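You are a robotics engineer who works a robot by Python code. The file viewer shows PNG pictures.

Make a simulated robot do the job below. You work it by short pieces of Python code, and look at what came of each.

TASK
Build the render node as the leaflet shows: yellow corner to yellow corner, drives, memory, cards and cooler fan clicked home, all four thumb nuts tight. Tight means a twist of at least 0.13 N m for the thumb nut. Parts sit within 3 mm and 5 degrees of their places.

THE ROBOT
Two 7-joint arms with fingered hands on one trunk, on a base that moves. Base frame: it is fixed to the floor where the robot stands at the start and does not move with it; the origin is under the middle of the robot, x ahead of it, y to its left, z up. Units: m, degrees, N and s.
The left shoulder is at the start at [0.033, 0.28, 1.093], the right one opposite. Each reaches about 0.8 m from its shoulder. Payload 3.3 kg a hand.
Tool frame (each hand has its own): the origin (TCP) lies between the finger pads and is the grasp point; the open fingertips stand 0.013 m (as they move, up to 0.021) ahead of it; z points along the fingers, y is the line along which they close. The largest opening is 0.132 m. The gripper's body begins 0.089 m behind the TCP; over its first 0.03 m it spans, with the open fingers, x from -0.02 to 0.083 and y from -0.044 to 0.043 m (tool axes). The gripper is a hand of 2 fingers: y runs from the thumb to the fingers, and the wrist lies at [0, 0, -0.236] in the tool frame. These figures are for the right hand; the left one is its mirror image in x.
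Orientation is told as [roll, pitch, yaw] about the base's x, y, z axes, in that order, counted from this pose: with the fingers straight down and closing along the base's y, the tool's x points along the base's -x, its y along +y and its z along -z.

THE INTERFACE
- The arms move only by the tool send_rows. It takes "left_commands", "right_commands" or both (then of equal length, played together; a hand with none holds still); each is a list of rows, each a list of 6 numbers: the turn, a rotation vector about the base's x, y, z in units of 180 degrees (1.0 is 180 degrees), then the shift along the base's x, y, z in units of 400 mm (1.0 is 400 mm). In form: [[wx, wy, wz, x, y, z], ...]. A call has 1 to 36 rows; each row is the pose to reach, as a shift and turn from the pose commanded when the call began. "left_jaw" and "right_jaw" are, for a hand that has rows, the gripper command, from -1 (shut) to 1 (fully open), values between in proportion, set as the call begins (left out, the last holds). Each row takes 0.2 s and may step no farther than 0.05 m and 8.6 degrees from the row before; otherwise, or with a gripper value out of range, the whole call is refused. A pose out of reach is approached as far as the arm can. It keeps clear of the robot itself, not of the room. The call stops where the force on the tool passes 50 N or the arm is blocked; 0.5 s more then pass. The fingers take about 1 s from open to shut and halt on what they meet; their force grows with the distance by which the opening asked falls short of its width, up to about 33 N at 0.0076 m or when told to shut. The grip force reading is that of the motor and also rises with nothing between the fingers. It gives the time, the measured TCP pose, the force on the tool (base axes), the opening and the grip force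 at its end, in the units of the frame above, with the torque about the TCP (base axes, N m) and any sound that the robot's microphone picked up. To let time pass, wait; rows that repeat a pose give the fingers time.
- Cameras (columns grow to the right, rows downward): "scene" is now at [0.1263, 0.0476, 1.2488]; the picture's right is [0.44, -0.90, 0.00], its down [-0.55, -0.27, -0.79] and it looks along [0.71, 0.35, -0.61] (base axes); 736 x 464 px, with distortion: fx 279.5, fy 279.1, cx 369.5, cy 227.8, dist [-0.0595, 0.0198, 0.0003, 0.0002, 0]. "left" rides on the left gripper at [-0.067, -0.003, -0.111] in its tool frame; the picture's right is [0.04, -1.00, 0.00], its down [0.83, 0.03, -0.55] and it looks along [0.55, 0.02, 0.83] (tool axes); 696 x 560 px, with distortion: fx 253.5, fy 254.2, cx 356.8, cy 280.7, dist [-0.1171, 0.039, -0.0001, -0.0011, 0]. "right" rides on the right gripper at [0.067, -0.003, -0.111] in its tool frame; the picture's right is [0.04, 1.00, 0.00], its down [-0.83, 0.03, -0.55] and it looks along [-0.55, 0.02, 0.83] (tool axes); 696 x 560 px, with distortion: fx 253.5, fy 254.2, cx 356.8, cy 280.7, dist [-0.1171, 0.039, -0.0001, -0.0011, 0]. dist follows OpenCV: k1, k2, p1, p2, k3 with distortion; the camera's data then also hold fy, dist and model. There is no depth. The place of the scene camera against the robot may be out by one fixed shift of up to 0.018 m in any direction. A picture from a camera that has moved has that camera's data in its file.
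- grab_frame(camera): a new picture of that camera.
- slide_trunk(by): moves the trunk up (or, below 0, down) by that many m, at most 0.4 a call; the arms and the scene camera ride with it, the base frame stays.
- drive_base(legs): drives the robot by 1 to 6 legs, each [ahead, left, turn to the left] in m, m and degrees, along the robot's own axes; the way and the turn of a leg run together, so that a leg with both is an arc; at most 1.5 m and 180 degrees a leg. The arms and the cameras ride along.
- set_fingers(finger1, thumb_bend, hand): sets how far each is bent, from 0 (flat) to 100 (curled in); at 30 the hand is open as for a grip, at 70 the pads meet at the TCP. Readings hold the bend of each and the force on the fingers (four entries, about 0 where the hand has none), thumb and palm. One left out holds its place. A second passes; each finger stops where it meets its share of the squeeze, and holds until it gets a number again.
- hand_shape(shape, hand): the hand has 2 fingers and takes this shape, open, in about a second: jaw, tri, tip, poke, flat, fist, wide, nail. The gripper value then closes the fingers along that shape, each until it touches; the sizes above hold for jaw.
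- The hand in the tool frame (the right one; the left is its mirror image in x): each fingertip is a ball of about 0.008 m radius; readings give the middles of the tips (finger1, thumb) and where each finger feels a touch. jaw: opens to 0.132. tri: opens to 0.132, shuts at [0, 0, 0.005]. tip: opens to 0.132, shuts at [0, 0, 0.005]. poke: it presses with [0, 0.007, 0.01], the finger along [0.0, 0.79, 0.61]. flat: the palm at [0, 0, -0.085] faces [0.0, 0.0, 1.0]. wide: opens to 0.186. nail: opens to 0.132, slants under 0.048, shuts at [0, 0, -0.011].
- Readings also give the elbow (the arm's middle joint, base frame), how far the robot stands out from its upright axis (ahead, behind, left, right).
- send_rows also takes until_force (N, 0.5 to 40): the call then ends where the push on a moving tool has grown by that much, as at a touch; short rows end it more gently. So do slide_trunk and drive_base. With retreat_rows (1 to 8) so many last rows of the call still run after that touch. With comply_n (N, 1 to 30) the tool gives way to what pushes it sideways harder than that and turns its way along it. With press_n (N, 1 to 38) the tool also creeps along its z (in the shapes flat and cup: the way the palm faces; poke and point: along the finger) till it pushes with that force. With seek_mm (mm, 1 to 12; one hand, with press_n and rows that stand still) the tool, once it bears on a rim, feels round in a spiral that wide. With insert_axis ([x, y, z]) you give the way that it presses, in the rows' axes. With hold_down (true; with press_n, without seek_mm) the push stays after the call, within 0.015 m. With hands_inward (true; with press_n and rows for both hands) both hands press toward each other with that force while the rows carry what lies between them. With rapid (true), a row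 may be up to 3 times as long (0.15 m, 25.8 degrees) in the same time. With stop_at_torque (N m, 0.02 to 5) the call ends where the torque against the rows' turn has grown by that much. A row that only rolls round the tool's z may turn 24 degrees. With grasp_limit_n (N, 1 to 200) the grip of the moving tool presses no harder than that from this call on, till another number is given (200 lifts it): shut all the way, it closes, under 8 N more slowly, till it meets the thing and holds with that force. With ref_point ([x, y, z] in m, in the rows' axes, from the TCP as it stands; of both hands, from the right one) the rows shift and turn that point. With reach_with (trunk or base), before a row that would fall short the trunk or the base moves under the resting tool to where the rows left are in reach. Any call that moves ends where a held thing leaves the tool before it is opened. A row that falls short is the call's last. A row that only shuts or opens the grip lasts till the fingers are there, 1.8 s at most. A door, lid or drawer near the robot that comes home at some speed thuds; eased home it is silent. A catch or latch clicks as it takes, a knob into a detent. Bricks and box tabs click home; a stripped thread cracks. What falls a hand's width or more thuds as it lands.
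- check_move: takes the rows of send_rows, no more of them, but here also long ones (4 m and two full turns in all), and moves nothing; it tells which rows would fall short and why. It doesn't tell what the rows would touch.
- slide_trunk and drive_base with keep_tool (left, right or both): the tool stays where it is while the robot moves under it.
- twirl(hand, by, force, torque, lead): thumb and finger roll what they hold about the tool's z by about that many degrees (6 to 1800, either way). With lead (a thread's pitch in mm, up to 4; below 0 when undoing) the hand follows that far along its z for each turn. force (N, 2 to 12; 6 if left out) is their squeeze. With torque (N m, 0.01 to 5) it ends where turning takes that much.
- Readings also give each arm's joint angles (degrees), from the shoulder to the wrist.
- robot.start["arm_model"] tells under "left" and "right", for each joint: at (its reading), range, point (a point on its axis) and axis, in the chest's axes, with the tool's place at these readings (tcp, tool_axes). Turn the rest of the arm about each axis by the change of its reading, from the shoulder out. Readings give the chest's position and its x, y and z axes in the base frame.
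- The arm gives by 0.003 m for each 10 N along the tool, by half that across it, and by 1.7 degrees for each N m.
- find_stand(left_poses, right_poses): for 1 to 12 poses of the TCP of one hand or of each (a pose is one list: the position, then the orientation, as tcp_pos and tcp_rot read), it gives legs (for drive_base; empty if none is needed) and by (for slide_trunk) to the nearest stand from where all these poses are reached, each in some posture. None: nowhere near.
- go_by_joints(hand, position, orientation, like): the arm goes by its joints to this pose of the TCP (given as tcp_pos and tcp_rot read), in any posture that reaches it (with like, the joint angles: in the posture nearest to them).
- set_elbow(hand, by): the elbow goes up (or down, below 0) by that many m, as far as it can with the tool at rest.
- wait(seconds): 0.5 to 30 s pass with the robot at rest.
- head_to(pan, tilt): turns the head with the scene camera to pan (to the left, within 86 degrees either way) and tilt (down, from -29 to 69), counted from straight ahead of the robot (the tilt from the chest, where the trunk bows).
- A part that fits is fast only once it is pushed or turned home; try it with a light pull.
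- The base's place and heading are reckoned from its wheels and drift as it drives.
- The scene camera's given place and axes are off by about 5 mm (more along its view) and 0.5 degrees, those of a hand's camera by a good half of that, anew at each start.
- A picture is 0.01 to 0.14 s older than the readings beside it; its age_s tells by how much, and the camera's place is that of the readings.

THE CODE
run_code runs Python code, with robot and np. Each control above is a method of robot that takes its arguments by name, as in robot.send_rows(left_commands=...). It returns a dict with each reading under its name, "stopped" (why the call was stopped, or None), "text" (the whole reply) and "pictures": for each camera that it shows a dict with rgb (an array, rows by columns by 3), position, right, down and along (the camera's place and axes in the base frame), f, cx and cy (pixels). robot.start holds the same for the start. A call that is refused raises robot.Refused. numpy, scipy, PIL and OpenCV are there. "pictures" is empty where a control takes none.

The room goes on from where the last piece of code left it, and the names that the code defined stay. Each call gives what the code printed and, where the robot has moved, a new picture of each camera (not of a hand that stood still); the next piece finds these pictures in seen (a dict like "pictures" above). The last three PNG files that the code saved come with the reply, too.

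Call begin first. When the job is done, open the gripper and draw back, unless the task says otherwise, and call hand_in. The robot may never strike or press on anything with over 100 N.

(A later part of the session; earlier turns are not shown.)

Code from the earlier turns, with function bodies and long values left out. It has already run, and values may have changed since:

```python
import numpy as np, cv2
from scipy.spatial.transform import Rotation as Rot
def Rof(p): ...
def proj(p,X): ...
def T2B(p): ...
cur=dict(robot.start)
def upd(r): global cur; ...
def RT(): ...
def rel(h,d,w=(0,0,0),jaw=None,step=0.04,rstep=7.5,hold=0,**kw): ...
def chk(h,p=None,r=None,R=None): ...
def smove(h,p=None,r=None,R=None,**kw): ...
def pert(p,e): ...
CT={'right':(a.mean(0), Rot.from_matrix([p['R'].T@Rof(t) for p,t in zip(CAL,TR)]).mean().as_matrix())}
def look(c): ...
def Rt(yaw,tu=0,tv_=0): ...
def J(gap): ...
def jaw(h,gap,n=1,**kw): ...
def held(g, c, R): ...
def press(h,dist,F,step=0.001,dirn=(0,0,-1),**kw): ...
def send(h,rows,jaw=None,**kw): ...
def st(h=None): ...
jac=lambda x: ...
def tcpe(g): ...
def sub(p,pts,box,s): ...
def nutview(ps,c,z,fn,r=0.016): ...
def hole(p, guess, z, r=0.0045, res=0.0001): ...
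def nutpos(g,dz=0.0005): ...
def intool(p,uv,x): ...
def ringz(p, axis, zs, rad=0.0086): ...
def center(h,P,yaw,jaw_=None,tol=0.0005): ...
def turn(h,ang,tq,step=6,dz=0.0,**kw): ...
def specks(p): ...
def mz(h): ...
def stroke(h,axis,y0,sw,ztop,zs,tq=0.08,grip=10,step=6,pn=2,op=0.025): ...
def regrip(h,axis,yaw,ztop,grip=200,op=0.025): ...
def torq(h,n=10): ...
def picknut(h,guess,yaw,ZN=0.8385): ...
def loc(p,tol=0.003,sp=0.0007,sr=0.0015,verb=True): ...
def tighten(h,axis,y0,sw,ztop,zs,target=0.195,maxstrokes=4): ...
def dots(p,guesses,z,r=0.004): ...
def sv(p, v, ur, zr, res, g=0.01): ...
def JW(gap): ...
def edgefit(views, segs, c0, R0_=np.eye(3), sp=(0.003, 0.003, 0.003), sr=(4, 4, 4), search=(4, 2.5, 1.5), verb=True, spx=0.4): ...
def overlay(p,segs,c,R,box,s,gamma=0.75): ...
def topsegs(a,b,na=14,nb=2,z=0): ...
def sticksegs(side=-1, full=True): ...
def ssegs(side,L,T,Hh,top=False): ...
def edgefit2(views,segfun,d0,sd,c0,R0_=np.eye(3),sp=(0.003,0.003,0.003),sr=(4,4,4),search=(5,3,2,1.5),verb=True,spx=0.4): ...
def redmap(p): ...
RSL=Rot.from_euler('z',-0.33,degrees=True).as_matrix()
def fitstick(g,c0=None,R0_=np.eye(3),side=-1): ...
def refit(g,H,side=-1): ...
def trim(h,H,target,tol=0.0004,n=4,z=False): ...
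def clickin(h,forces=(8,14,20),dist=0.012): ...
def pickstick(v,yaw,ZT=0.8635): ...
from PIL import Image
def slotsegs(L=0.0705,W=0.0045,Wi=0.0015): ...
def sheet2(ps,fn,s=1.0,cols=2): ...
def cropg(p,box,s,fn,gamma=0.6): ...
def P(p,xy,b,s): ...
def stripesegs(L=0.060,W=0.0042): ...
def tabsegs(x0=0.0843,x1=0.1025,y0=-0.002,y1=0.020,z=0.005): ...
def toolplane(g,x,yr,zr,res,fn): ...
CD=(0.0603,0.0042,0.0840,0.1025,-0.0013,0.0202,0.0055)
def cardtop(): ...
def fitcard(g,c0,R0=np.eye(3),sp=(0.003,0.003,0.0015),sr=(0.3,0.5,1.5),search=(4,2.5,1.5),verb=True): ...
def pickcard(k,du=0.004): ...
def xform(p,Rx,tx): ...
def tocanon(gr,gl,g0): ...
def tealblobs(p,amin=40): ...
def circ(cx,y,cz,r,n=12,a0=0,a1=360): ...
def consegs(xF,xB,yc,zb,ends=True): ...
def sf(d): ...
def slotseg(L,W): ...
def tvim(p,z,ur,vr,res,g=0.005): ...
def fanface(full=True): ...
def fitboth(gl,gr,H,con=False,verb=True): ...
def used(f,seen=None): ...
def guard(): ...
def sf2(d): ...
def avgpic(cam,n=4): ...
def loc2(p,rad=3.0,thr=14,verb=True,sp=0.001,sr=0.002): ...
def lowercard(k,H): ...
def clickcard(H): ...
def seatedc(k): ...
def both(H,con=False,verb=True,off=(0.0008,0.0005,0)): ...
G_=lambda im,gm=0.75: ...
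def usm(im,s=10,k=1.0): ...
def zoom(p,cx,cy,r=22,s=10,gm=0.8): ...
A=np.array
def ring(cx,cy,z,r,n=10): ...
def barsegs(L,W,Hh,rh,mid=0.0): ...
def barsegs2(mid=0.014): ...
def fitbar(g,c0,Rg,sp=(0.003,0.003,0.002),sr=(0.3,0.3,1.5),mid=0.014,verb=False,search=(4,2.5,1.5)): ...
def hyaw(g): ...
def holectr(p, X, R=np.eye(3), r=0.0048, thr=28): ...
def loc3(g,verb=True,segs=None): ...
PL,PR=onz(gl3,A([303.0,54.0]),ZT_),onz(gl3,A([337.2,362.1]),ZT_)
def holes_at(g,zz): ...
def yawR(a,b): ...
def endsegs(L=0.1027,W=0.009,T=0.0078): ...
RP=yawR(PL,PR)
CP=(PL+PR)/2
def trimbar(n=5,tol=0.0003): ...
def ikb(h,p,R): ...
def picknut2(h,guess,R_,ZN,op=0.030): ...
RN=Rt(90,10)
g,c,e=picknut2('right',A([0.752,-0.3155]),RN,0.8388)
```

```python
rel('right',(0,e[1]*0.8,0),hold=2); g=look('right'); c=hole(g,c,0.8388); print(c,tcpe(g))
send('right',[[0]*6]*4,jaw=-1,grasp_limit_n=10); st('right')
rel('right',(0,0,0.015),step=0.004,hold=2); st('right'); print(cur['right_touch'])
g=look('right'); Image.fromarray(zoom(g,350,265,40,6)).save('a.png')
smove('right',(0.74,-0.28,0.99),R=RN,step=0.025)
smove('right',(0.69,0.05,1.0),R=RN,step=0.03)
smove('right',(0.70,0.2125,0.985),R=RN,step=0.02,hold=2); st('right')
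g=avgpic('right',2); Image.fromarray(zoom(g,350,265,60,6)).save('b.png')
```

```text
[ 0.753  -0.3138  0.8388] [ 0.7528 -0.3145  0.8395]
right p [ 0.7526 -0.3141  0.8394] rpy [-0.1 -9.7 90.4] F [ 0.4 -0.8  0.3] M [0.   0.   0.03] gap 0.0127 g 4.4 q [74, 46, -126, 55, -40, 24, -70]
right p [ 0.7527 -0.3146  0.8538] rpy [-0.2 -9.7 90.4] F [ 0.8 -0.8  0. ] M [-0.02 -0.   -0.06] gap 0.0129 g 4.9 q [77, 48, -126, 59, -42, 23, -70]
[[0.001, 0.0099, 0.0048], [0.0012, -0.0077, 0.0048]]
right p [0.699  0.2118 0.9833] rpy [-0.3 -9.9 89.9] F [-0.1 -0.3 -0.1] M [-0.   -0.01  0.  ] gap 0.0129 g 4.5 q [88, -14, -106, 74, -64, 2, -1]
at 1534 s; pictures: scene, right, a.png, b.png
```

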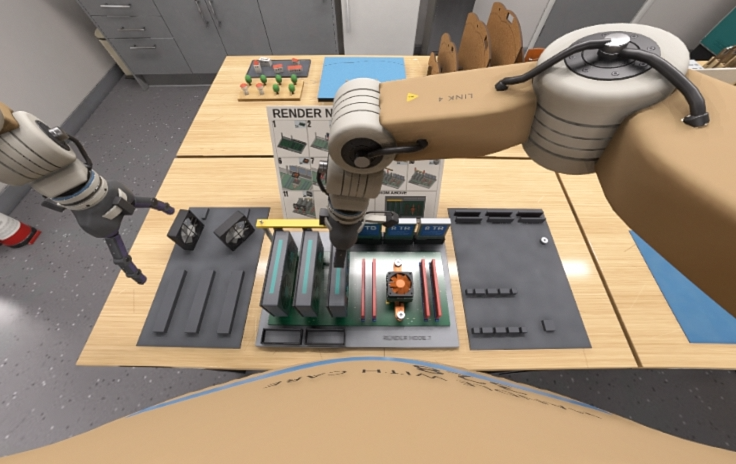

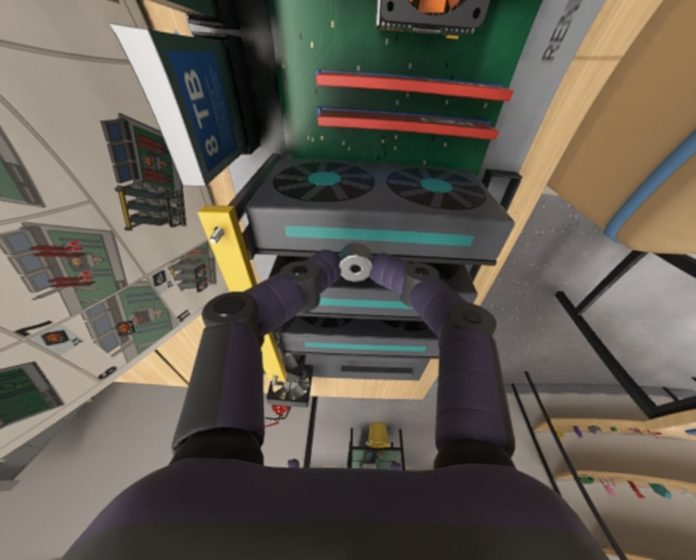

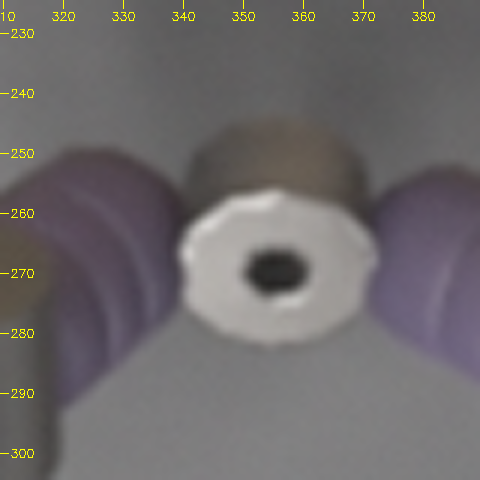

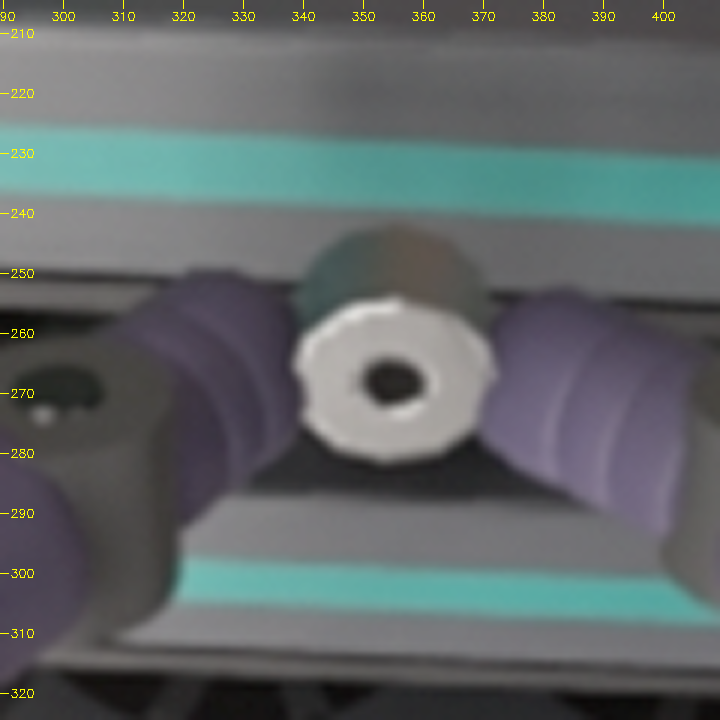

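```python
def setnut(u):
    g=loc(look('right')); print(g['tcpv'])
    rel('right',A([u,0.2135,0.967])-g['tcpv'],step=0.004,hold=2,until_force=2); g=loc(look('right')); print(g['tcpv'])
    press('right',0.012,1.5,step=0.0006); st('right')
    jaw('right',0.028); g=loc(look('right')); c=hole(g,g['tcpv'],0.9598); print('nut',c)
    rel('right',(0,0,0.035),step=0.005,hold=1); g=loc(look('right')); c=hole(g,c,0.9598); print('nut',c)
    return g,c
g,NA=setnut(0.70)
Image.fromarray(zoom(g,*proj(g,NA),40,6)).save('a.png')
```

```text
loc n=14/14 rms=0.16 [-0.84  0.48 -0.23] [ 0.03  0.08 -0.03]
[0.6983 0.2118 0.9831]
loc n=12/12 rms=0.14 [-0.75  0.88  0.  ] [ 0.06  0.03 -0.08]
[0.6997 0.2133 0.9663]
STOPPED stopped in row 14 (right hand): the force on the tool changed by as much as was asked; the commanded pose now 
right p [0.6998 0.2128 0.96  ] rpy [-0.4 -9.9 89.9] F [-0.2 -0.4  1. ] M [-0.03 -0.02  0.  ] gap 0.0129 g 4.6 q [85, -15, -109, 71, -62, 1, -3]
loc n=12/12 rms=0.13 [-0.7   0.01  0.31] [0.02 0.06 0.01]
nut [0.6982 0.2119 0.9598]
loc n=15/15 rms=0.14 [-0.97 -0.23  0.6 ] [-0.    0.02 -0.02]
nut [0.7006 0.211  0.9598]
at 1542 s; pictures: scene, right, a.png
```

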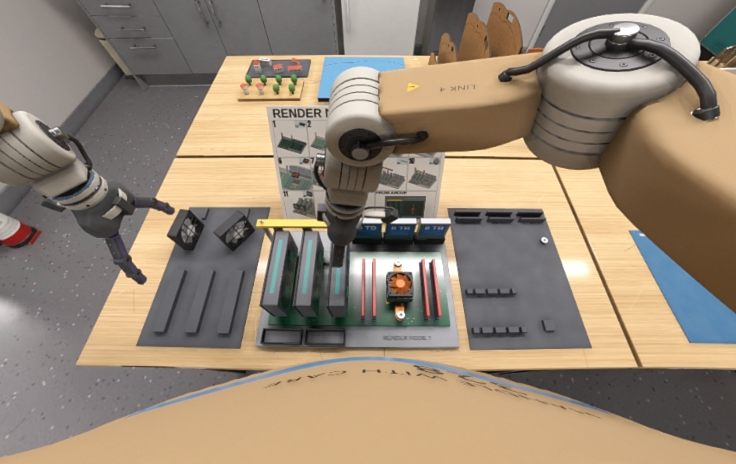

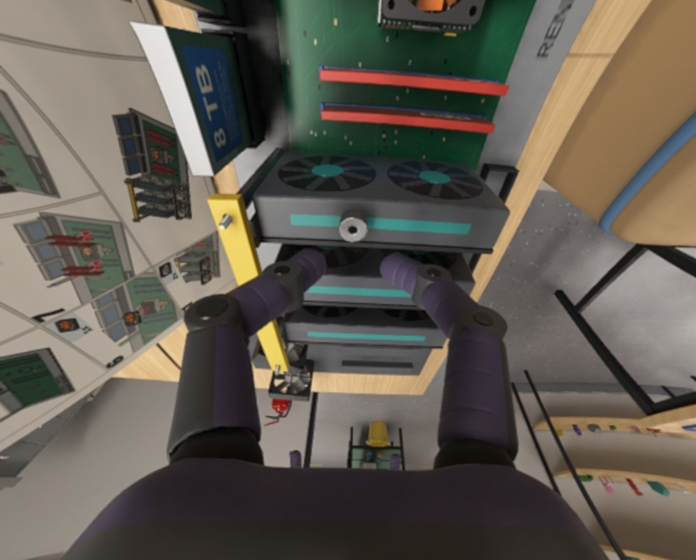

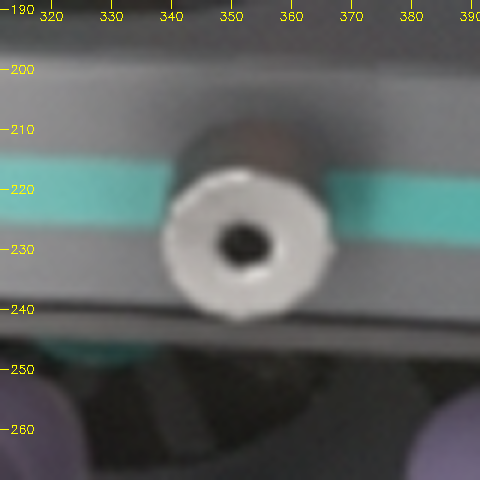

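```python
upd(robot.wait(seconds=2)); g=loc(look('right')); NA2=hole(g,NA,0.9598); print(NA,NA2)
assert np.linalg.norm(NA2-NA)<0.0008
smove('right',(0.69,0.05,1.0),R=RN,step=0.03)
smove('right',(0.78,-0.30,0.95),R=RN,step=0.035)
g,c,e=picknut2('right',A([0.799,-0.3175]),RN,0.8388)
Image.fromarray(zoom(g,350,265,50,6)).save('a.png')
```

```text
loc n=11/12 rms=0.12 [-0.88 -0.35  0.83] [0.01 0.04 0.01]
[0.7006 0.211  0.9598] [0.7006 0.2111 0.9598]
[ 0.7973 -0.3189  0.8388] [ 0.8003 -0.3174  0.8773]
[ 0.7972 -0.3176  0.8388] [ 0.7973 -0.3193  0.8565]
[ 0.7974 -0.32    0.8388] [ 0.7974 -0.3196  0.8389] err [ 0.  -1.3  0.3]
right p [ 0.7967 -0.3197  0.8391] rpy [  0.1 -10.   89.9] F [0.4 0.9 0.4] M [-0.02 -0.    0.04] gap 0.0289 g 0.0 q [65, 28, -138, 18, -32, 50, -65]
at 1553 s; pictures: scene, right, a.png
```

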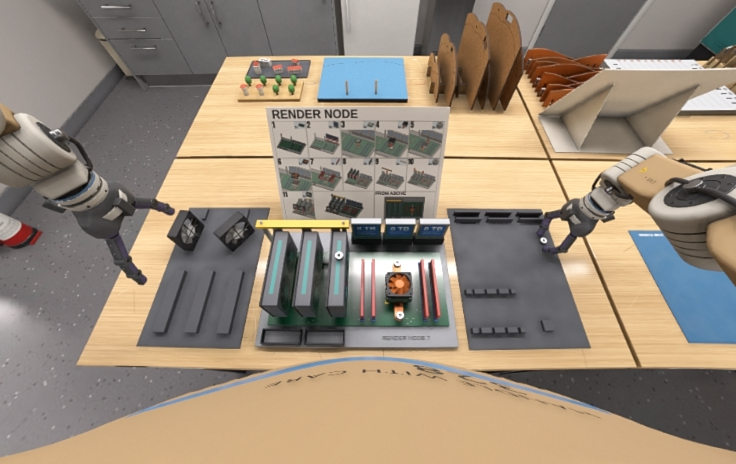

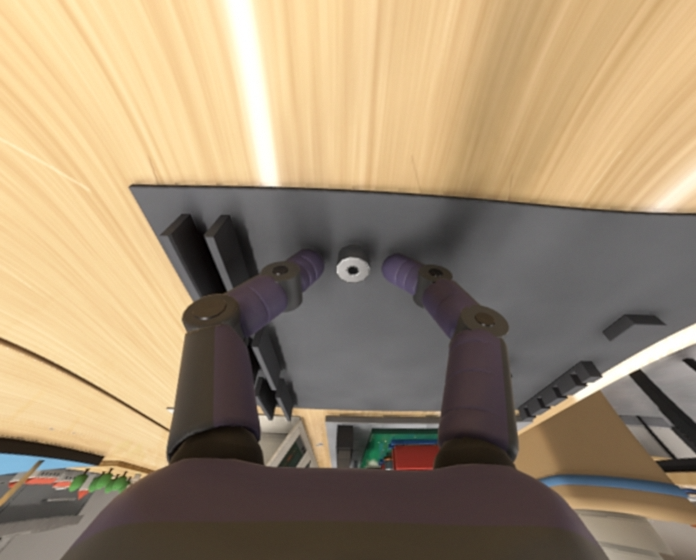

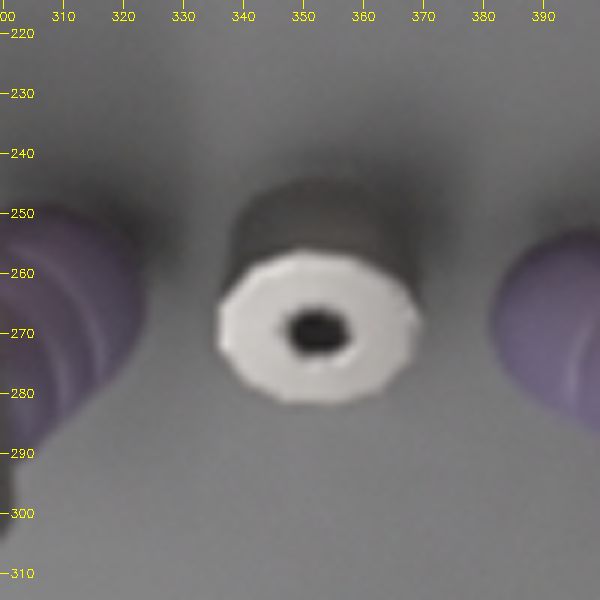

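```python
rel('right',(0,-0.0012,0),hold=2); g=look('right'); c=hole(g,c,0.8388); print(c,tcpe(g),proj(g,c))
send('right',[[0]*6]*4,jaw=-1,grasp_limit_n=12); st('right')
rel('right',(0,0,0.015),step=0.004,hold=2); st('right'); print(cur['right_touch'])
g=look('right'); Image.fromarray(zoom(g,350,265,40,6)).save('a.png')
smove('right',(0.74,-0.26,0.99),R=RN,step=0.02)
smove('right',(0.65,0.05,1.0),R=RN,step=0.03)
smove('right',(0.638,0.2135,0.99),R=RN,step=0.02,hold=2); st('right')
g=avgpic('right',2); Image.fromarray(zoom(g,350,265,40,6)).save('b.png')
```

```text
[ 0.7974 -0.3186  0.8388] [ 0.7978 -0.3218  0.8399] [353.3315 273.085 ]
right p [ 0.7982 -0.3197  0.8388] rpy [ 0.1 -9.7 89.8] F [ 0.  -0.2  0.7] M [ 0.03 -0.01  0.02] gap 0.0152 g 4.9 q [64, 27, -139, 16, -30, 51, -63]
right p [ 0.7983 -0.3199  0.8542] rpy [ 0.1 -9.7 89.8] F [-0.1  0.1 -0.2] M [0.   0.01 0.  ] gap 0.0135 g 5.6 q [68, 31, -132, 24, -40, 44, -72]
[[-0.0007, 0.0093, 0.0049], [-0.0002, -0.0084, 0.0054]]
right p [0.6392 0.2126 0.9911] rpy [ -0.3 -10.4  89.9] F [ 0.1 -0.3  0.1] M [-0.03 -0.   -0.01] gap 0.0142 g 5.3 q [86, -13, -102, 90, -69, -6, 12]
at 1565 s; pictures: scene, right, a.png, b.png
```

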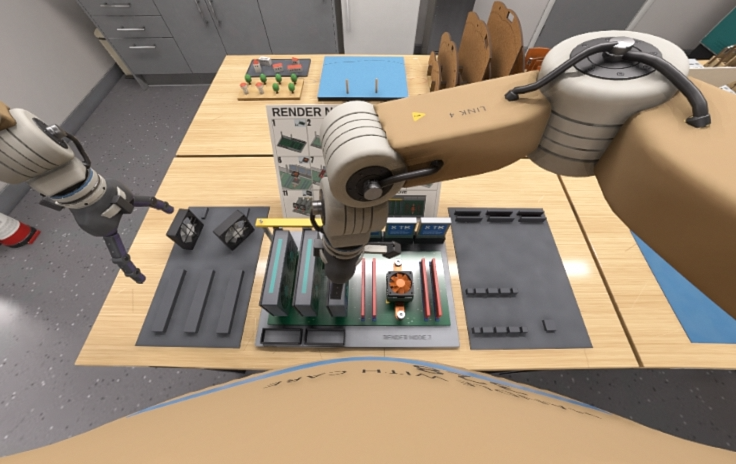

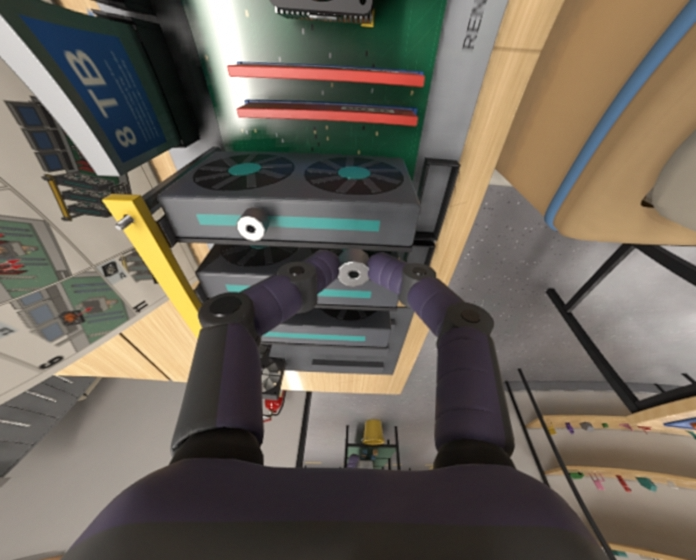

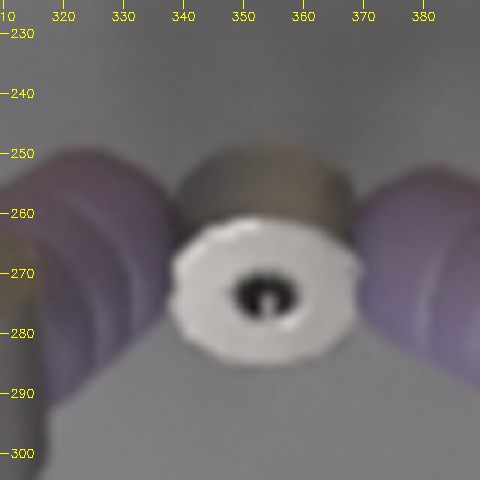

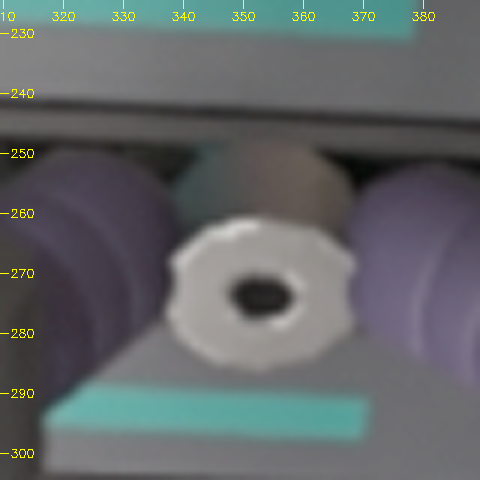

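```python
def setnut(u,v):
    g=loc(look('right')); print(g['tcpv'])
    rel('right',A([u,v,0.968])-g['tcpv'],step=0.004,hold=2,until_force=2); g=loc(look('right')); print(g['tcpv'])
    press('right',0.012,1.5,step=0.0006); st('right')
    send('right',[[0]*6]*5,jaw=J(0.028)); g=loc(look('right')); c=hole(g,g['tcpv']+[0,0.002,0],0.9598); print('nut',c)
    rel('right',(0,0,0.035),step=0.005,hold=2); g=loc(look('right')); c=hole(g,c,0.9598); print('nut',c)
    return g,c
g,NB=setnut(0.638,0.2115); NA=hole(g,NA,0.9598); print(NA)
smove('right',(0.64,0.05,1.01),R=RN,step=0.03); smove('right',(0.66,-0.18,1.0),R=Rt(90),step=0.035)
```

```text
loc n=4/4 rms=0.18 [-1.02  0.84  0.19] [ 0.05  0.09 -0.09]
[0.6378 0.2138 0.9905]
loc n=4/4 rms=0.12 [-1.39  0.89 -0.45] [ 0.03  0.07 -0.03]
[0.6385 0.2111 0.9681]
STOPPED stopped in row 18 (right hand): the force on the tool changed by as much as was asked; the commanded pose now 
right p [0.6387 0.2107 0.9597] rpy [ -0.1 -10.   89.9] F [-0.7 -0.5  1.3] M [-0.03 -0.01 -0.02] gap 0.0133 g 7.2 q [82, -13, -106, 87, -66, -9, 9]
loc n=7/7 rms=0.17 [-0.56  0.24 -0.32] [ 0.01  0.11 -0.14]
nut [0.6387 0.2131 0.9598]
loc: few specks
nut [0.6396 0.2125 0.9598]
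[0.7015 0.211  0.9598]
at 1580 s; pictures: scene, right
```

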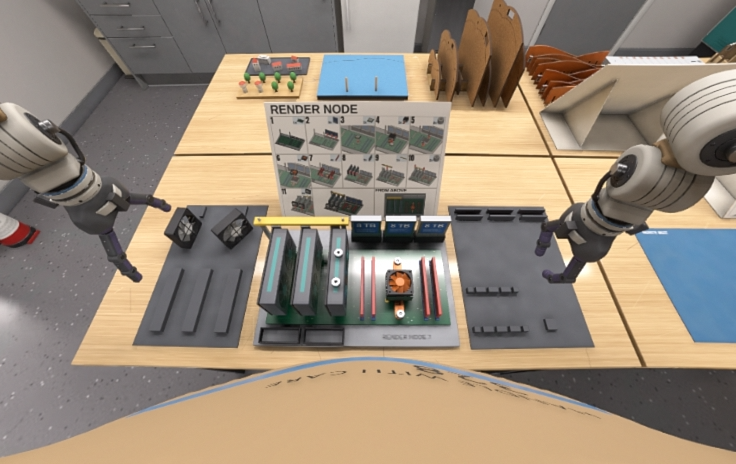

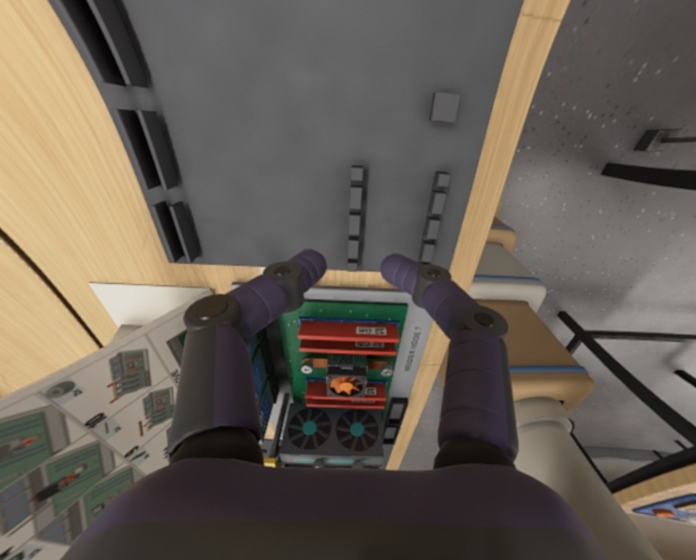

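```python
def pieces(segs,inward):
    out=[]
    for (a,b,n),w in zip(segs,inward):
        a,b=A(a,float),A(b,float)
        for i in range(n): out.append((a+(b-a)*i/n,a+(b-a)*(i+1)/n,A(w,float)))
    return out
def stripepieces():
    o=[]
    for k in (1,2,3):
        L,W=CD[:2]; sg=[((-L*.95,W,0),(L*.95,W,0),16),((-L*.95,-W,0),(L*.95,-W,0),16),((L,-W*.5,0),(L,W*.5,0),3),((-L,-W*.5,0),(-L,W*.5,0),3)]
        o+=[(seatedc(k)+RSL@a,seatedc(k)+RSL@b,w,'t') for a,b,w in pieces(sg,[(0,-1,0),(0,1,0),(-1,0,0),(1,0,0)])]
    return o
def barpieces(c,R,L=0.1027,W=0.0092):
    sg=[((W,-L*.97,0),(W,L*.97,0),40),((-W,-L*.97,0),(-W,L*.97,0),40),((-W*.7,L,0),(W*.7,L,0),5),((-W*.7,-L,0),(W*.7,-L,0),5)]
    return [(c+R@a,c+R@b,w,'y') for a,b,w in pieces(sg,[(-1,0,0),(1,0,0),(0,-1,0),(0,1,0)])]
def visible(g,PC):
    mid=A([(a+b)/2+w*0.0022 for a,b,w,_ in PC]); uv=proj(g,mid); front=((mid-g['position'])@g['along'])>0.03
    im=g['rgb'].astype('f4'); ok=[]
    for (x,y),f,(a,b,w,t) in zip(uv,front,PC):
        if not(f and 6<x<im.shape[1]-7 and 6<y<im.shape[0]-7): ok.append(False); continue
        r,gg,bb=im[int(round(y)),int(round(x))]
        ok.append((gg>r*1.25 and bb>r*1.15 and gg>50) if t=='t' else (r>bb*1.45 and gg>bb*1.3 and r>120))
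    return [p for p,o in zip(PC,ok) if o]
C0=A([0.74,0.29,0.95])
def loc4(g,PC=None,verb=True,pre=(-0.0009,-0.0007,-0.0005)):
    g=pert(g,np.r_[pre,0,0,0]); P_=visible(g,REF if PC is None else PC); sg=[(tuple(a-C0),tuple(b-C0),1) for a,b,w,t in P_]
    c_,R_,_=edgefit2([g],lambda d:[sg],(0,),(1,),C0,np.eye(3),sp=(0.001,0.001,0.0007),sr=(0.1,0.1,0.2),search=(3,2,1.5),verb=False)
    q=xform(g,R_.T,C0-R_.T@c_); t,Rc=CT[g['cam']]; q['Rv']=Rof(q)@Rc.T; q['tcpv']=q['position']-q['Rv']@t
    if verb: print('loc4 n=%d'%len(sg),((q['position']-g['position'])*1000).round(2),np.degrees(Rot.from_matrix(R_.T).as_rotvec()).round(2))
    return q
SP=stripepieces(); VB=[]
for p,y in [((0.74,0.36,1.02),90),((0.73,0.27,1.01),90),((0.715,0.22,1.01),40),((0.701,0.211,1.0),90)]:
    smove('left',p,R=Rt(y),jaw=J(0.03),step=0.025,hold=3); VB.append(loc4(avgpic('left',2),SP))
cbar=np.r_[CP[:2],0.9597]
def barf(d): return [[(tuple(RP.T@(a-cbar)),tuple(RP.T@(b-cbar)),1) for a,b,w,t in visible(g,barpieces(cbar,RP))] for g in VB]
sgs=barf(0); cbar2,Rbar2,_=edgefit2(VB,lambda d:sgs,(0,),(1,),cbar,RP,sp=(0.002,)*3,sr=(0.5,0.01,0.5),search=(3,2,1.5),verb=False)
print('bar',cbar2,np.degrees(Rot.from_matrix(Rbar2).as_rotvec()).round(2)); REF=SP+barpieces(cbar2,Rbar2)
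for g in VB: print(hole(g,NA,0.9598),hole(g,NB,0.9598))
Image.fromarray(np.hstack([zoom(VB[0],*proj(VB[0],PL),16,12),zoom(VB[1],*proj(VB[1],PL),16,12),zoom(VB[2],*proj(VB[2],PR),16,12)])).save('a.png')
print([proj(VB[0],PL),proj(VB[1],PL),proj(VB[2],PR)])
```

```text
loc4 n=85 [-0.78  0.33  0.27] [ 0.08 -0.03 -0.  ]
loc4 n=96 [-0.16 -0.67  0.47] [ 0.19  0.06 -0.11]
loc4 n=98 [ 1.02 -0.29 -0.74] [-0.    0.03  0.02]
loc4 n=68 [-0.31  0.33  0.26] [ 0.06  0.01 -0.1 ]
bar [0.7766 0.296  0.9598] [-0.43 -0.   -0.43]
[0.7011 0.2127 0.9598] [0.6392 0.2144 0.9598]
[0.7007 0.212  0.9598] [0.6385 0.212  0.9598]
[0.7011 0.2116 0.9598] [0.6391 0.2133 0.9598]
[0.7006 0.2115 0.9598] [0.6387 0.2135 0.9598]
[array([418.7167, 186.8402]), array([466.2029, -20.8696]), array([445.3816, 169.5223])]
at 1589 s; pictures: scene, left, a.png
```

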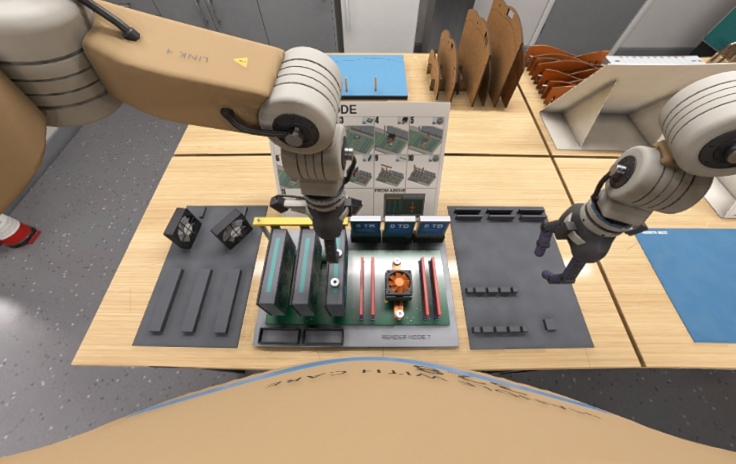

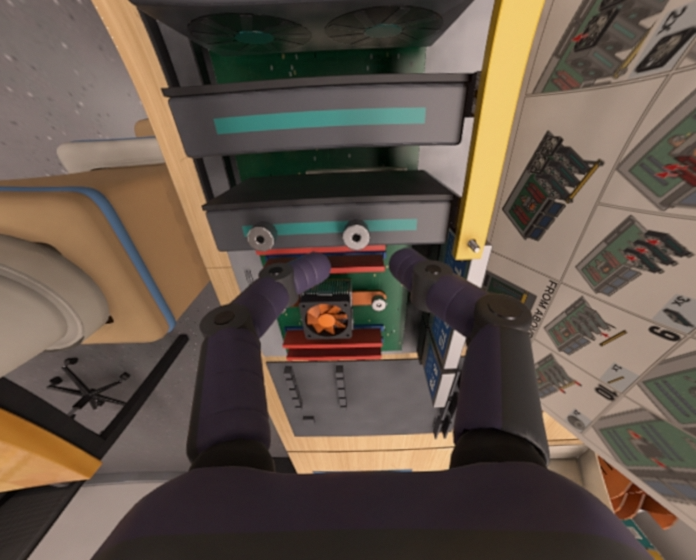

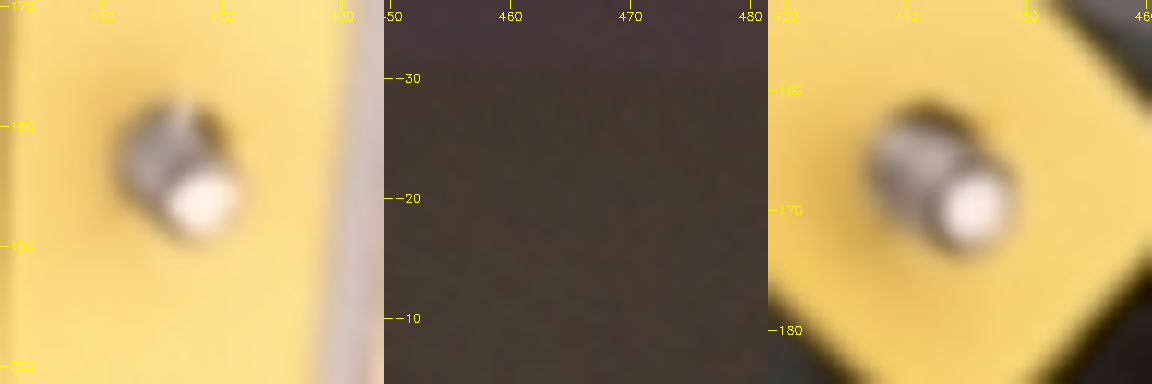

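```python
def pickL(guess,yaw=90,ZN=0.9598):
    g=loc4(look('left')); c=hole(g,guess,ZN)
    rel('left',np.r_[c[:2],ZN+0.016]-g['tcpv'],np.degrees(Rot.from_matrix(Rt(yaw)@g['Rv'].T).as_rotvec()),step=0.01,hold=2); g=loc4(look('left')); c=hole(g,c,ZN); print(c,g['tcpv'])
    r=rel('left',np.r_[c[:2],ZN+0.0005]-g['tcpv'],step=0.004,hold=2,until_force=3)
    for i in range(3):
        g=loc4(avgpic('left',2)); c=hole(g,c,ZN); e=np.r_[c[:2],ZN+0.0005]-g['tcpv']; print(c,'err',(e*1000).round(1),proj(g,c))
        if np.abs(e).max()<0.0006: break
        rel('left',e*0.8,hold=1)
    st('left'); return g,c
g,c=pickL(NA)
Image.fromarray(zoom(g,360,265,45,7)).save('a.png')
```

```text
loc4 n=121 [-1.04  0.57  0.28] [-0.01 -0.19 -0.01]
loc4 n=118 [-0.92  1.4   0.72] [-0.07 -0.12 -0.07]
[0.7003 0.2116 0.9598] [0.7    0.2112 0.9753]
loc4 n=110 [-0.38  0.02 -0.7 ] [-0.04 -0.06 -0.03]
[0.7004 0.2117 0.9598] err [ 0.1  0.  -0.6] [359.1073 268.2978]
left p [0.7021 0.2124 0.9624] rpy [ 0.1  0.1 90.3] F [ 0.7  1.  -0.2] M [ 0.   -0.02 -0.02] gap 0.0291 g 0.2 q [92, -1, -113, 91, -67, 1, 2]
at 1591 s; pictures: scene, left, a.png
```

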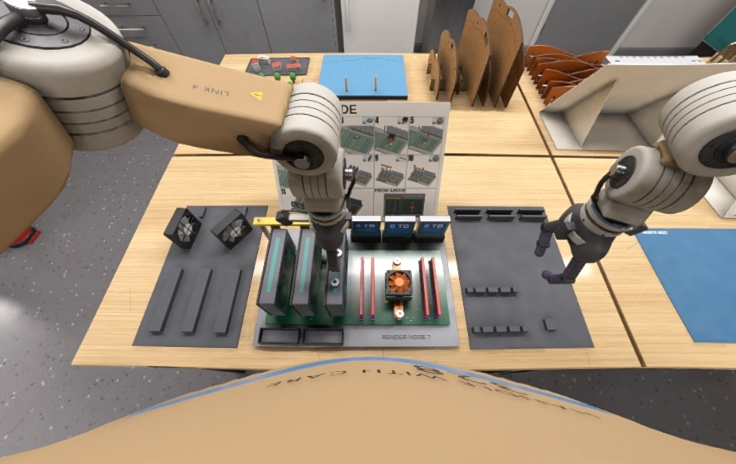

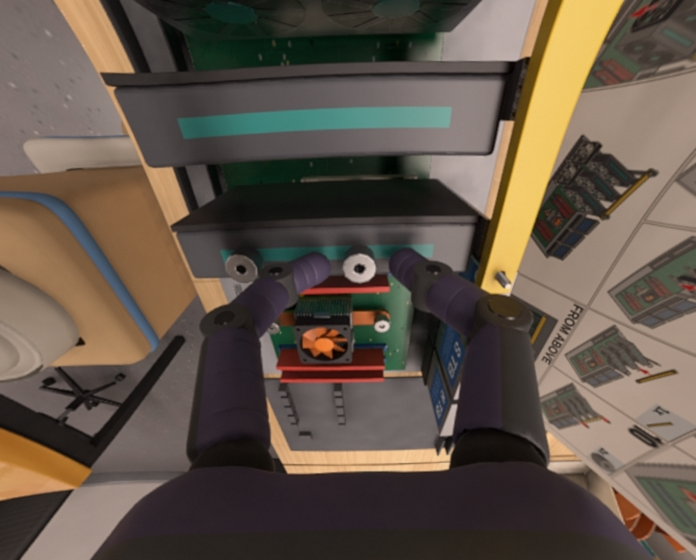

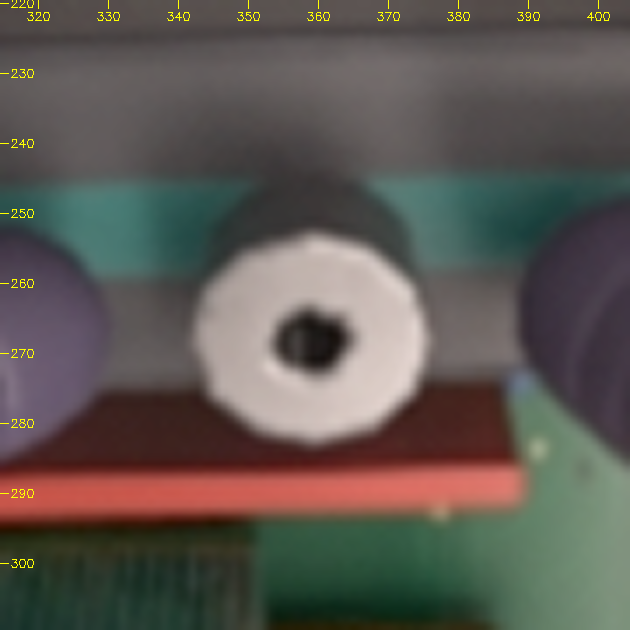

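```python
def carrynut(g,c,post,yaw=90):
    dz=c[2]-g['tcpv'][2]
    send('left',[[0]*6]*4,jaw=-1,grasp_limit_n=12); st('left')
    rel('left',(0,0,0.012),step=0.003); rel('left',(0,0,0.028),step=0.01,hold=1); print(cur['left_touch'])
    smove('left',(post[0]+0.001,post[1]+0.001,1.0),R=Rt(yaw),step=0.015,hold=3)
    g=loc4(avgpic('left',2)); c=hole(g,g['tcpv'],g['tcpv'][2]+dz); print('nut',c,'rel',((c-g['tcpv'])*1000).round(1),proj(g,c))
    Hn=held(g,c,np.eye(3)); w=np.degrees(Rot.from_matrix(Rt(yaw)@g['Rv'].T).as_rotvec())
    rel('left',np.r_[post[:2],0.9885]-c,w,step=0.004,hold=2,until_force=2)
    for i in range(4):
        g=loc4(avgpic('left',2),verb=False); c=hole(g,g['tcpv'],g['tcpv'][2]+dz); e=np.r_[post[:2]-c[:2],0]; print('nut',c,'err',(e*1000).round(2))
        if np.abs(e).max()<0.00035: break
        rel('left',e*0.75,hold=1)
    st('left'); return g,c,dz
g,c,dz=carrynut(g,c,PR)
Image.fromarray(zoom(g,360,258,45,7)).save('a.png'); print(proj(g,PR),proj(g,c-[0,0,0.015]))
```

```text
left p [0.7022 0.2124 0.9625] rpy [ 0.1  0.1 90.3] F [-0.3  0.8 -0.5] M [-0.02  0.01  0.  ] gap 0.0138 g 5.5 q [92, -1, -113, 91, -67, 1, 2]
[[0.0021, 0.0091, 0.0044], [0.0021, -0.0084, 0.0046]]
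loc4 n=118 [ 0.19 -0.29  0.25] [ 0.12  0.08 -0.16]
nut [0.7758 0.2035 0.9983] rel [-0.7 -1.5 -1.1] [357.6423 270.9774]
nut [0.7755 0.2063 0.9891] err [ 0.14 -0.39  0.  ]
nut [0.7757 0.2064 0.9892] err [ 0.   -0.43  0.  ]
nut [0.7756 0.2065 0.9893] err [ 0.02 -0.52  0.  ]
nut [0.7756 0.2064 0.9892] err [ 0.04 -0.45  0.  ]
left p [0.7778 0.2071 0.9913] rpy [-0.2 -0.1 90.3] F [-0.4  0.6 -0.1] M [-0.03 -0.01 -0.02] gap 0.0132 g 5.8 q [95, -6, -115, 68, -68, 14, -13]
[357.553  254.7326] [357.4872 257.2439]
at 1600 s; pictures: scene, left, a.png
```

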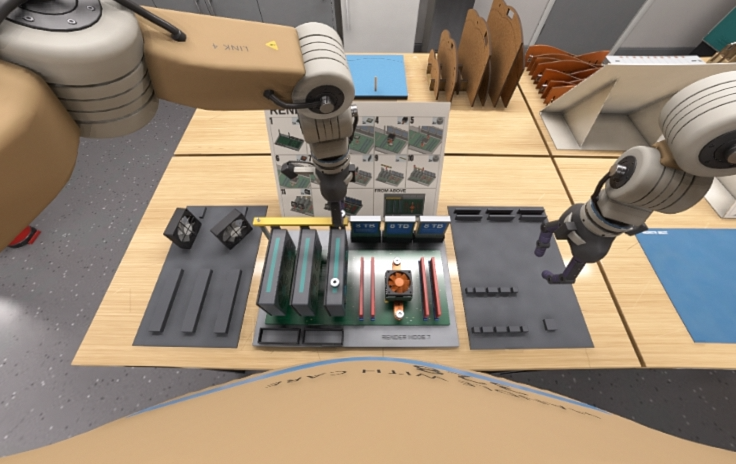

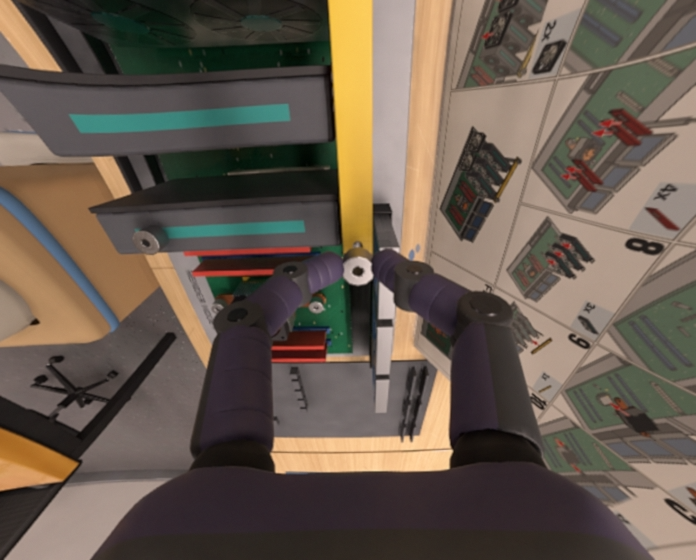

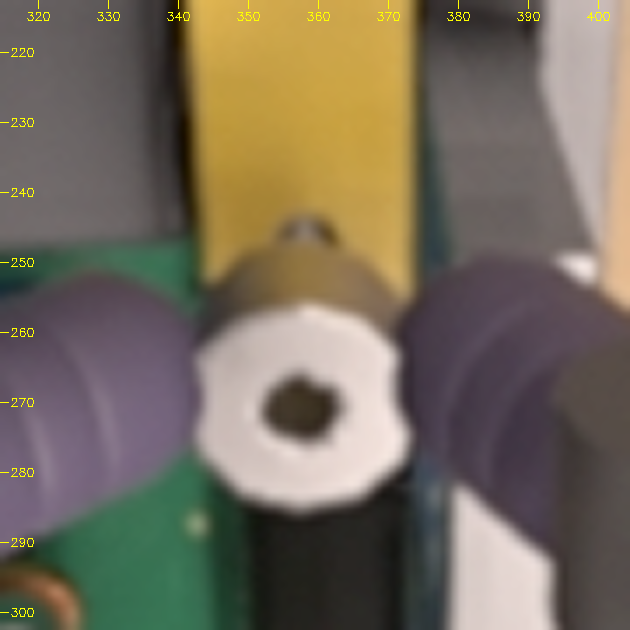

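```python
rel('left',(0,-0.0004,0),hold=1)
press('left',0.02,2,step=0.0007); st('left')
g=loc4(avgpic('left',2)); c=hole(g,g['tcpv'],g['tcpv'][2]+dz); print(c,g['tcpv'])
ZP=np.arange(0.970,0.986,0.0001); print('ringz',ringz(g,PR,ZP))
Image.fromarray(zoom(g,360,258,45,7)).save('a.png')
```

```text
STOPPED stopped in row 22 (left hand): the force on the tool changed by as much as was asked; the commanded pose now l
left p [0.7777 0.207  0.9783] rpy [-0.2 -0.1 90.3] F [1.2 1.1 0.1] M [ 0.04 -0.02  0.04] gap 0.0129 g 7.0 q [94, -7, -116, 67, -66, 13, -14]
loc4 n=108 [-0.07 -0.42 -0.24] [ 0.22  0.06 -0.13]
[0.7757 0.2053 0.9766] [0.7764 0.2068 0.9777]
ringz 0.9777999999999991
at 1606 s; pictures: scene, left, a.png
```

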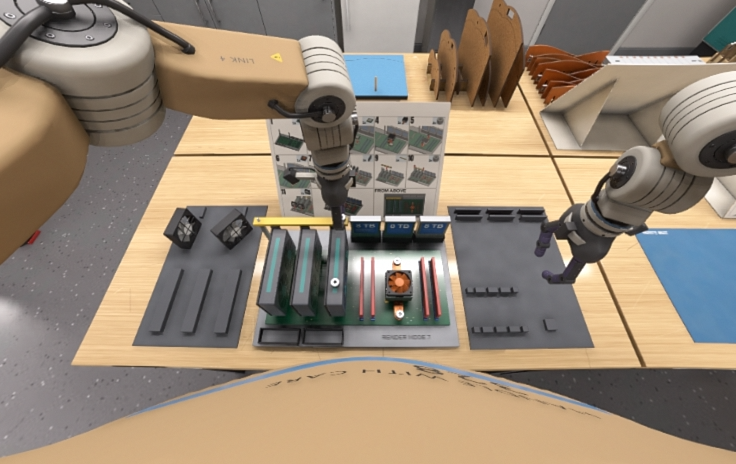

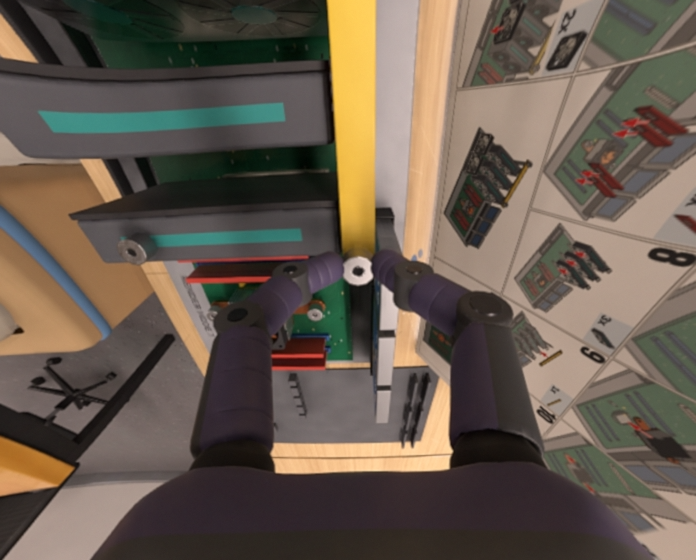

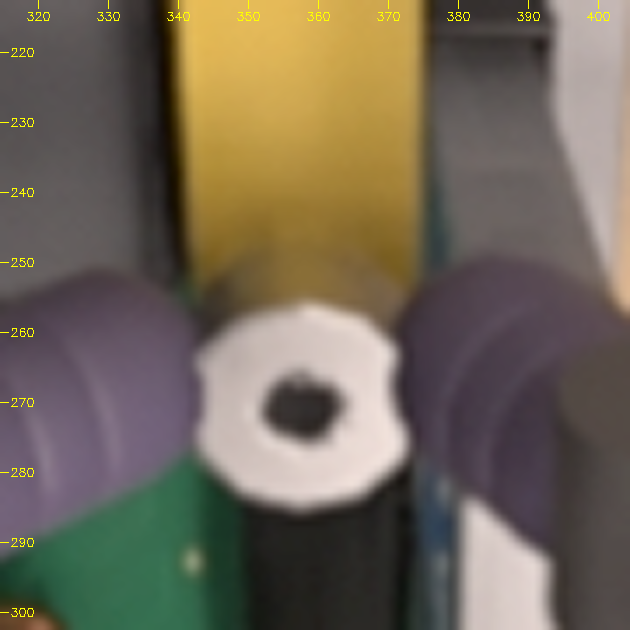

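```python
def center(h,Pq,yaw,jaw_=None,tol=0.0005):
    for it in range(3):
        g=loc4(look(h),verb=False); t=g['tcpv']; d=np.array(Pq)-t
        w=np.degrees(Rot.from_matrix(Rt(yaw)@g['Rv'].T).as_rotvec())
        if np.abs(d).max()<tol and np.abs(w).max()<0.5: break
        rel(h,d,w,step=0.008,hold=1,jaw=jaw_)
    return g
print([ (y,chk('left',(0.7757,0.206,0.977),None,Rt(y)).startswith('every')) for y in (35,145)])
off=c-g['tcpv']; off[2]=0
r=turn('left',-48,0.08,press_n=2,ref_point=[float(x) for x in T2B(off)]); st('left')
zt=0.9772
for i in range(2):
    z,r=stroke('left',PR,90,48,zt,ZP,grip=12)
    if r['stopped'] or 'heard' in r['text']: break
    zt-=0.0002
```

```text
[(35, True), (145, True)]
left p [0.7796 0.206  0.978 ] rpy [ 0.1  0.1 42.4] F [2.5 2.3 0.9] M [ 0.01 -0.    0.03] gap 0.0128 g 11.8 q [98, -10, -126, 69, -57, 20, -56]
nut top before 0.9772 yaw end 42.3 Mz 0.010 F [ 1.9 -2.5  1.3] grip 12.0 tcp [0.7767 0.2045 0.9775]
nut top before 0.9770 yaw end 41.9 Mz 0.030 F [ 1.9 -2.3  1.6] grip 11.4 tcp [0.7759 0.2048 0.9762]
at 1626 s; pictures: scene, left
```

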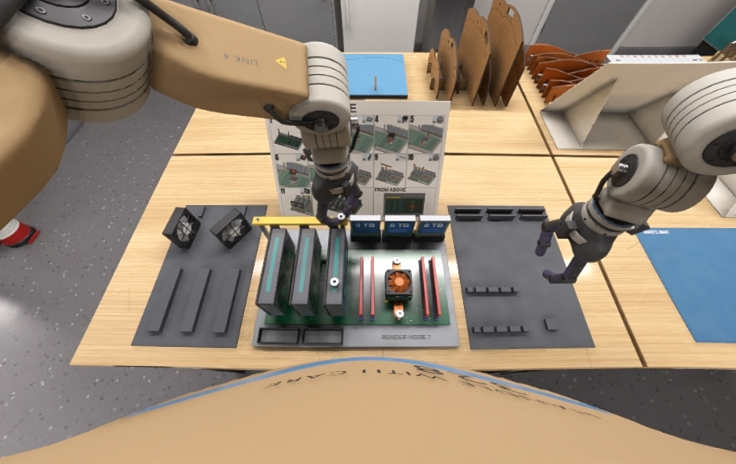

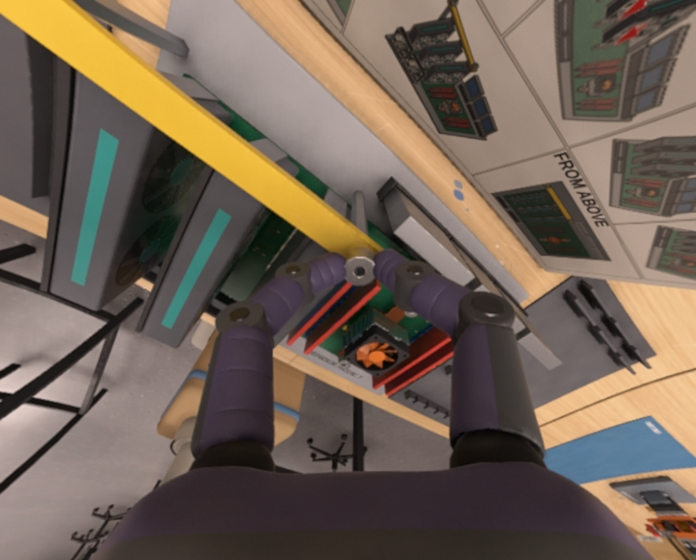

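```python
for i in range(7):
    z,r=stroke('left',PR,90,48,zt,ZP,grip=12)
    if r['stopped'] or 'heard' in r['text']: break
    zt=0.5*(zt+z)-0.0002
```

```text
nut top before 0.9770 yaw end 42.1 Mz 0.010 F [ 1.9 -2.6  0.7] grip 11.5 tcp [0.777  0.2054 0.9749]
nut top before 0.9767 yaw end 42.1 Mz 0.010 F [ 1.2 -2.   0.8] grip 11.4 tcp [0.7767 0.2062 0.9752]
nut top before 0.9764 yaw end 41.4 Mz 0.020 F [2.8 1.2 0.9] grip 11.4 tcp [0.7763 0.2059 0.9742]
nut top before 0.9766 yaw end 42.0 Mz 0.030 F [-1.1 -2.5  2.3] grip 12.1 tcp [0.7775 0.2059 0.9769]
nut top before 0.9763 yaw end 41.8 Mz 0.000 F [3.  0.4 1.4] grip 11.7 tcp [0.7749 0.2058 0.9754]
nut top before 0.9763 yaw end 41.9 Mz 0.040 F [0.7 0.5 1.3] grip 12.0 tcp [0.7769 0.2073 0.9756]
nut top before 0.9761 yaw end 41.9 Mz 0.020 F [ 3.1 -1.   2.2] grip 11.7 tcp [0.7766 0.206  0.9752]
at 1696 s; pictures: scene
```

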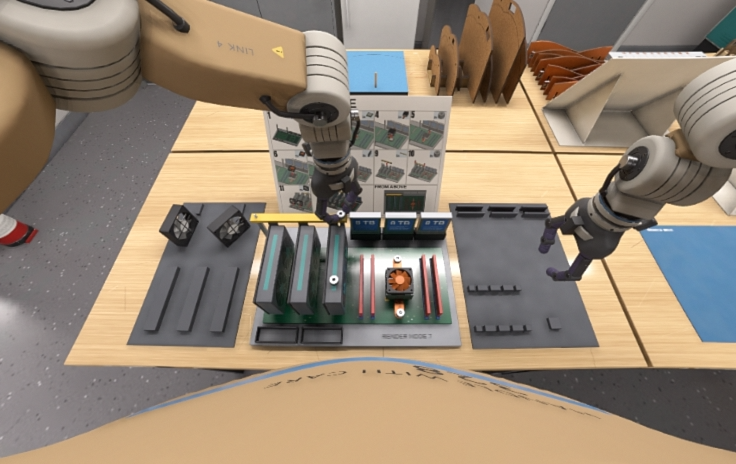

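```python
for i in range(7):
    z,r=stroke('left',PR,90,48,zt,ZP,grip=12)
    if r['stopped'] or 'heard' in r['text']: break
    zt=0.5*(zt+z)-0.0002
```

```text
nut top before 0.9761 yaw end 41.8 Mz 0.000 F [ 1.  -2.   3.1] grip 12.5 tcp [0.777  0.2041 0.9739]
nut top before 0.9759 yaw end 42.0 Mz -0.010 F [ 3.3 -1.8  0.2] grip 12.1 tcp [0.7773 0.207  0.9748]
nut top before 0.9756 yaw end 42.0 Mz 0.030 F [-1.5  0.8  0.9] grip 11.9 tcp [0.7775 0.2054 0.9742]
nut top before 0.9755 yaw end 42.1 Mz -0.010 F [ 1.9 -3.   1.4] grip 11.8 tcp [0.7766 0.2063 0.9739]
nut top before 0.9752 yaw end 41.7 Mz 0.030 F [ 2.2 -0.7  1.6] grip 11.4 tcp [0.7783 0.206  0.9739]
nut top before 0.9752 yaw end 41.7 Mz 0.010 F [ 2.9 -1.5  2.5] grip 11.6 tcp [0.778  0.2067 0.9731]
STOPPED stopped in row 10 (left hand): the torque grew by the amount asked; the commanded pose is now the measured one
nut top before 0.9754 yaw end 82.4 Mz 0.050 F [ 2.8 -1.7  1.7] grip 12.0 tcp [0.7771 0.2061 0.974 ]
at 1769 s; pictures: scene, left
```

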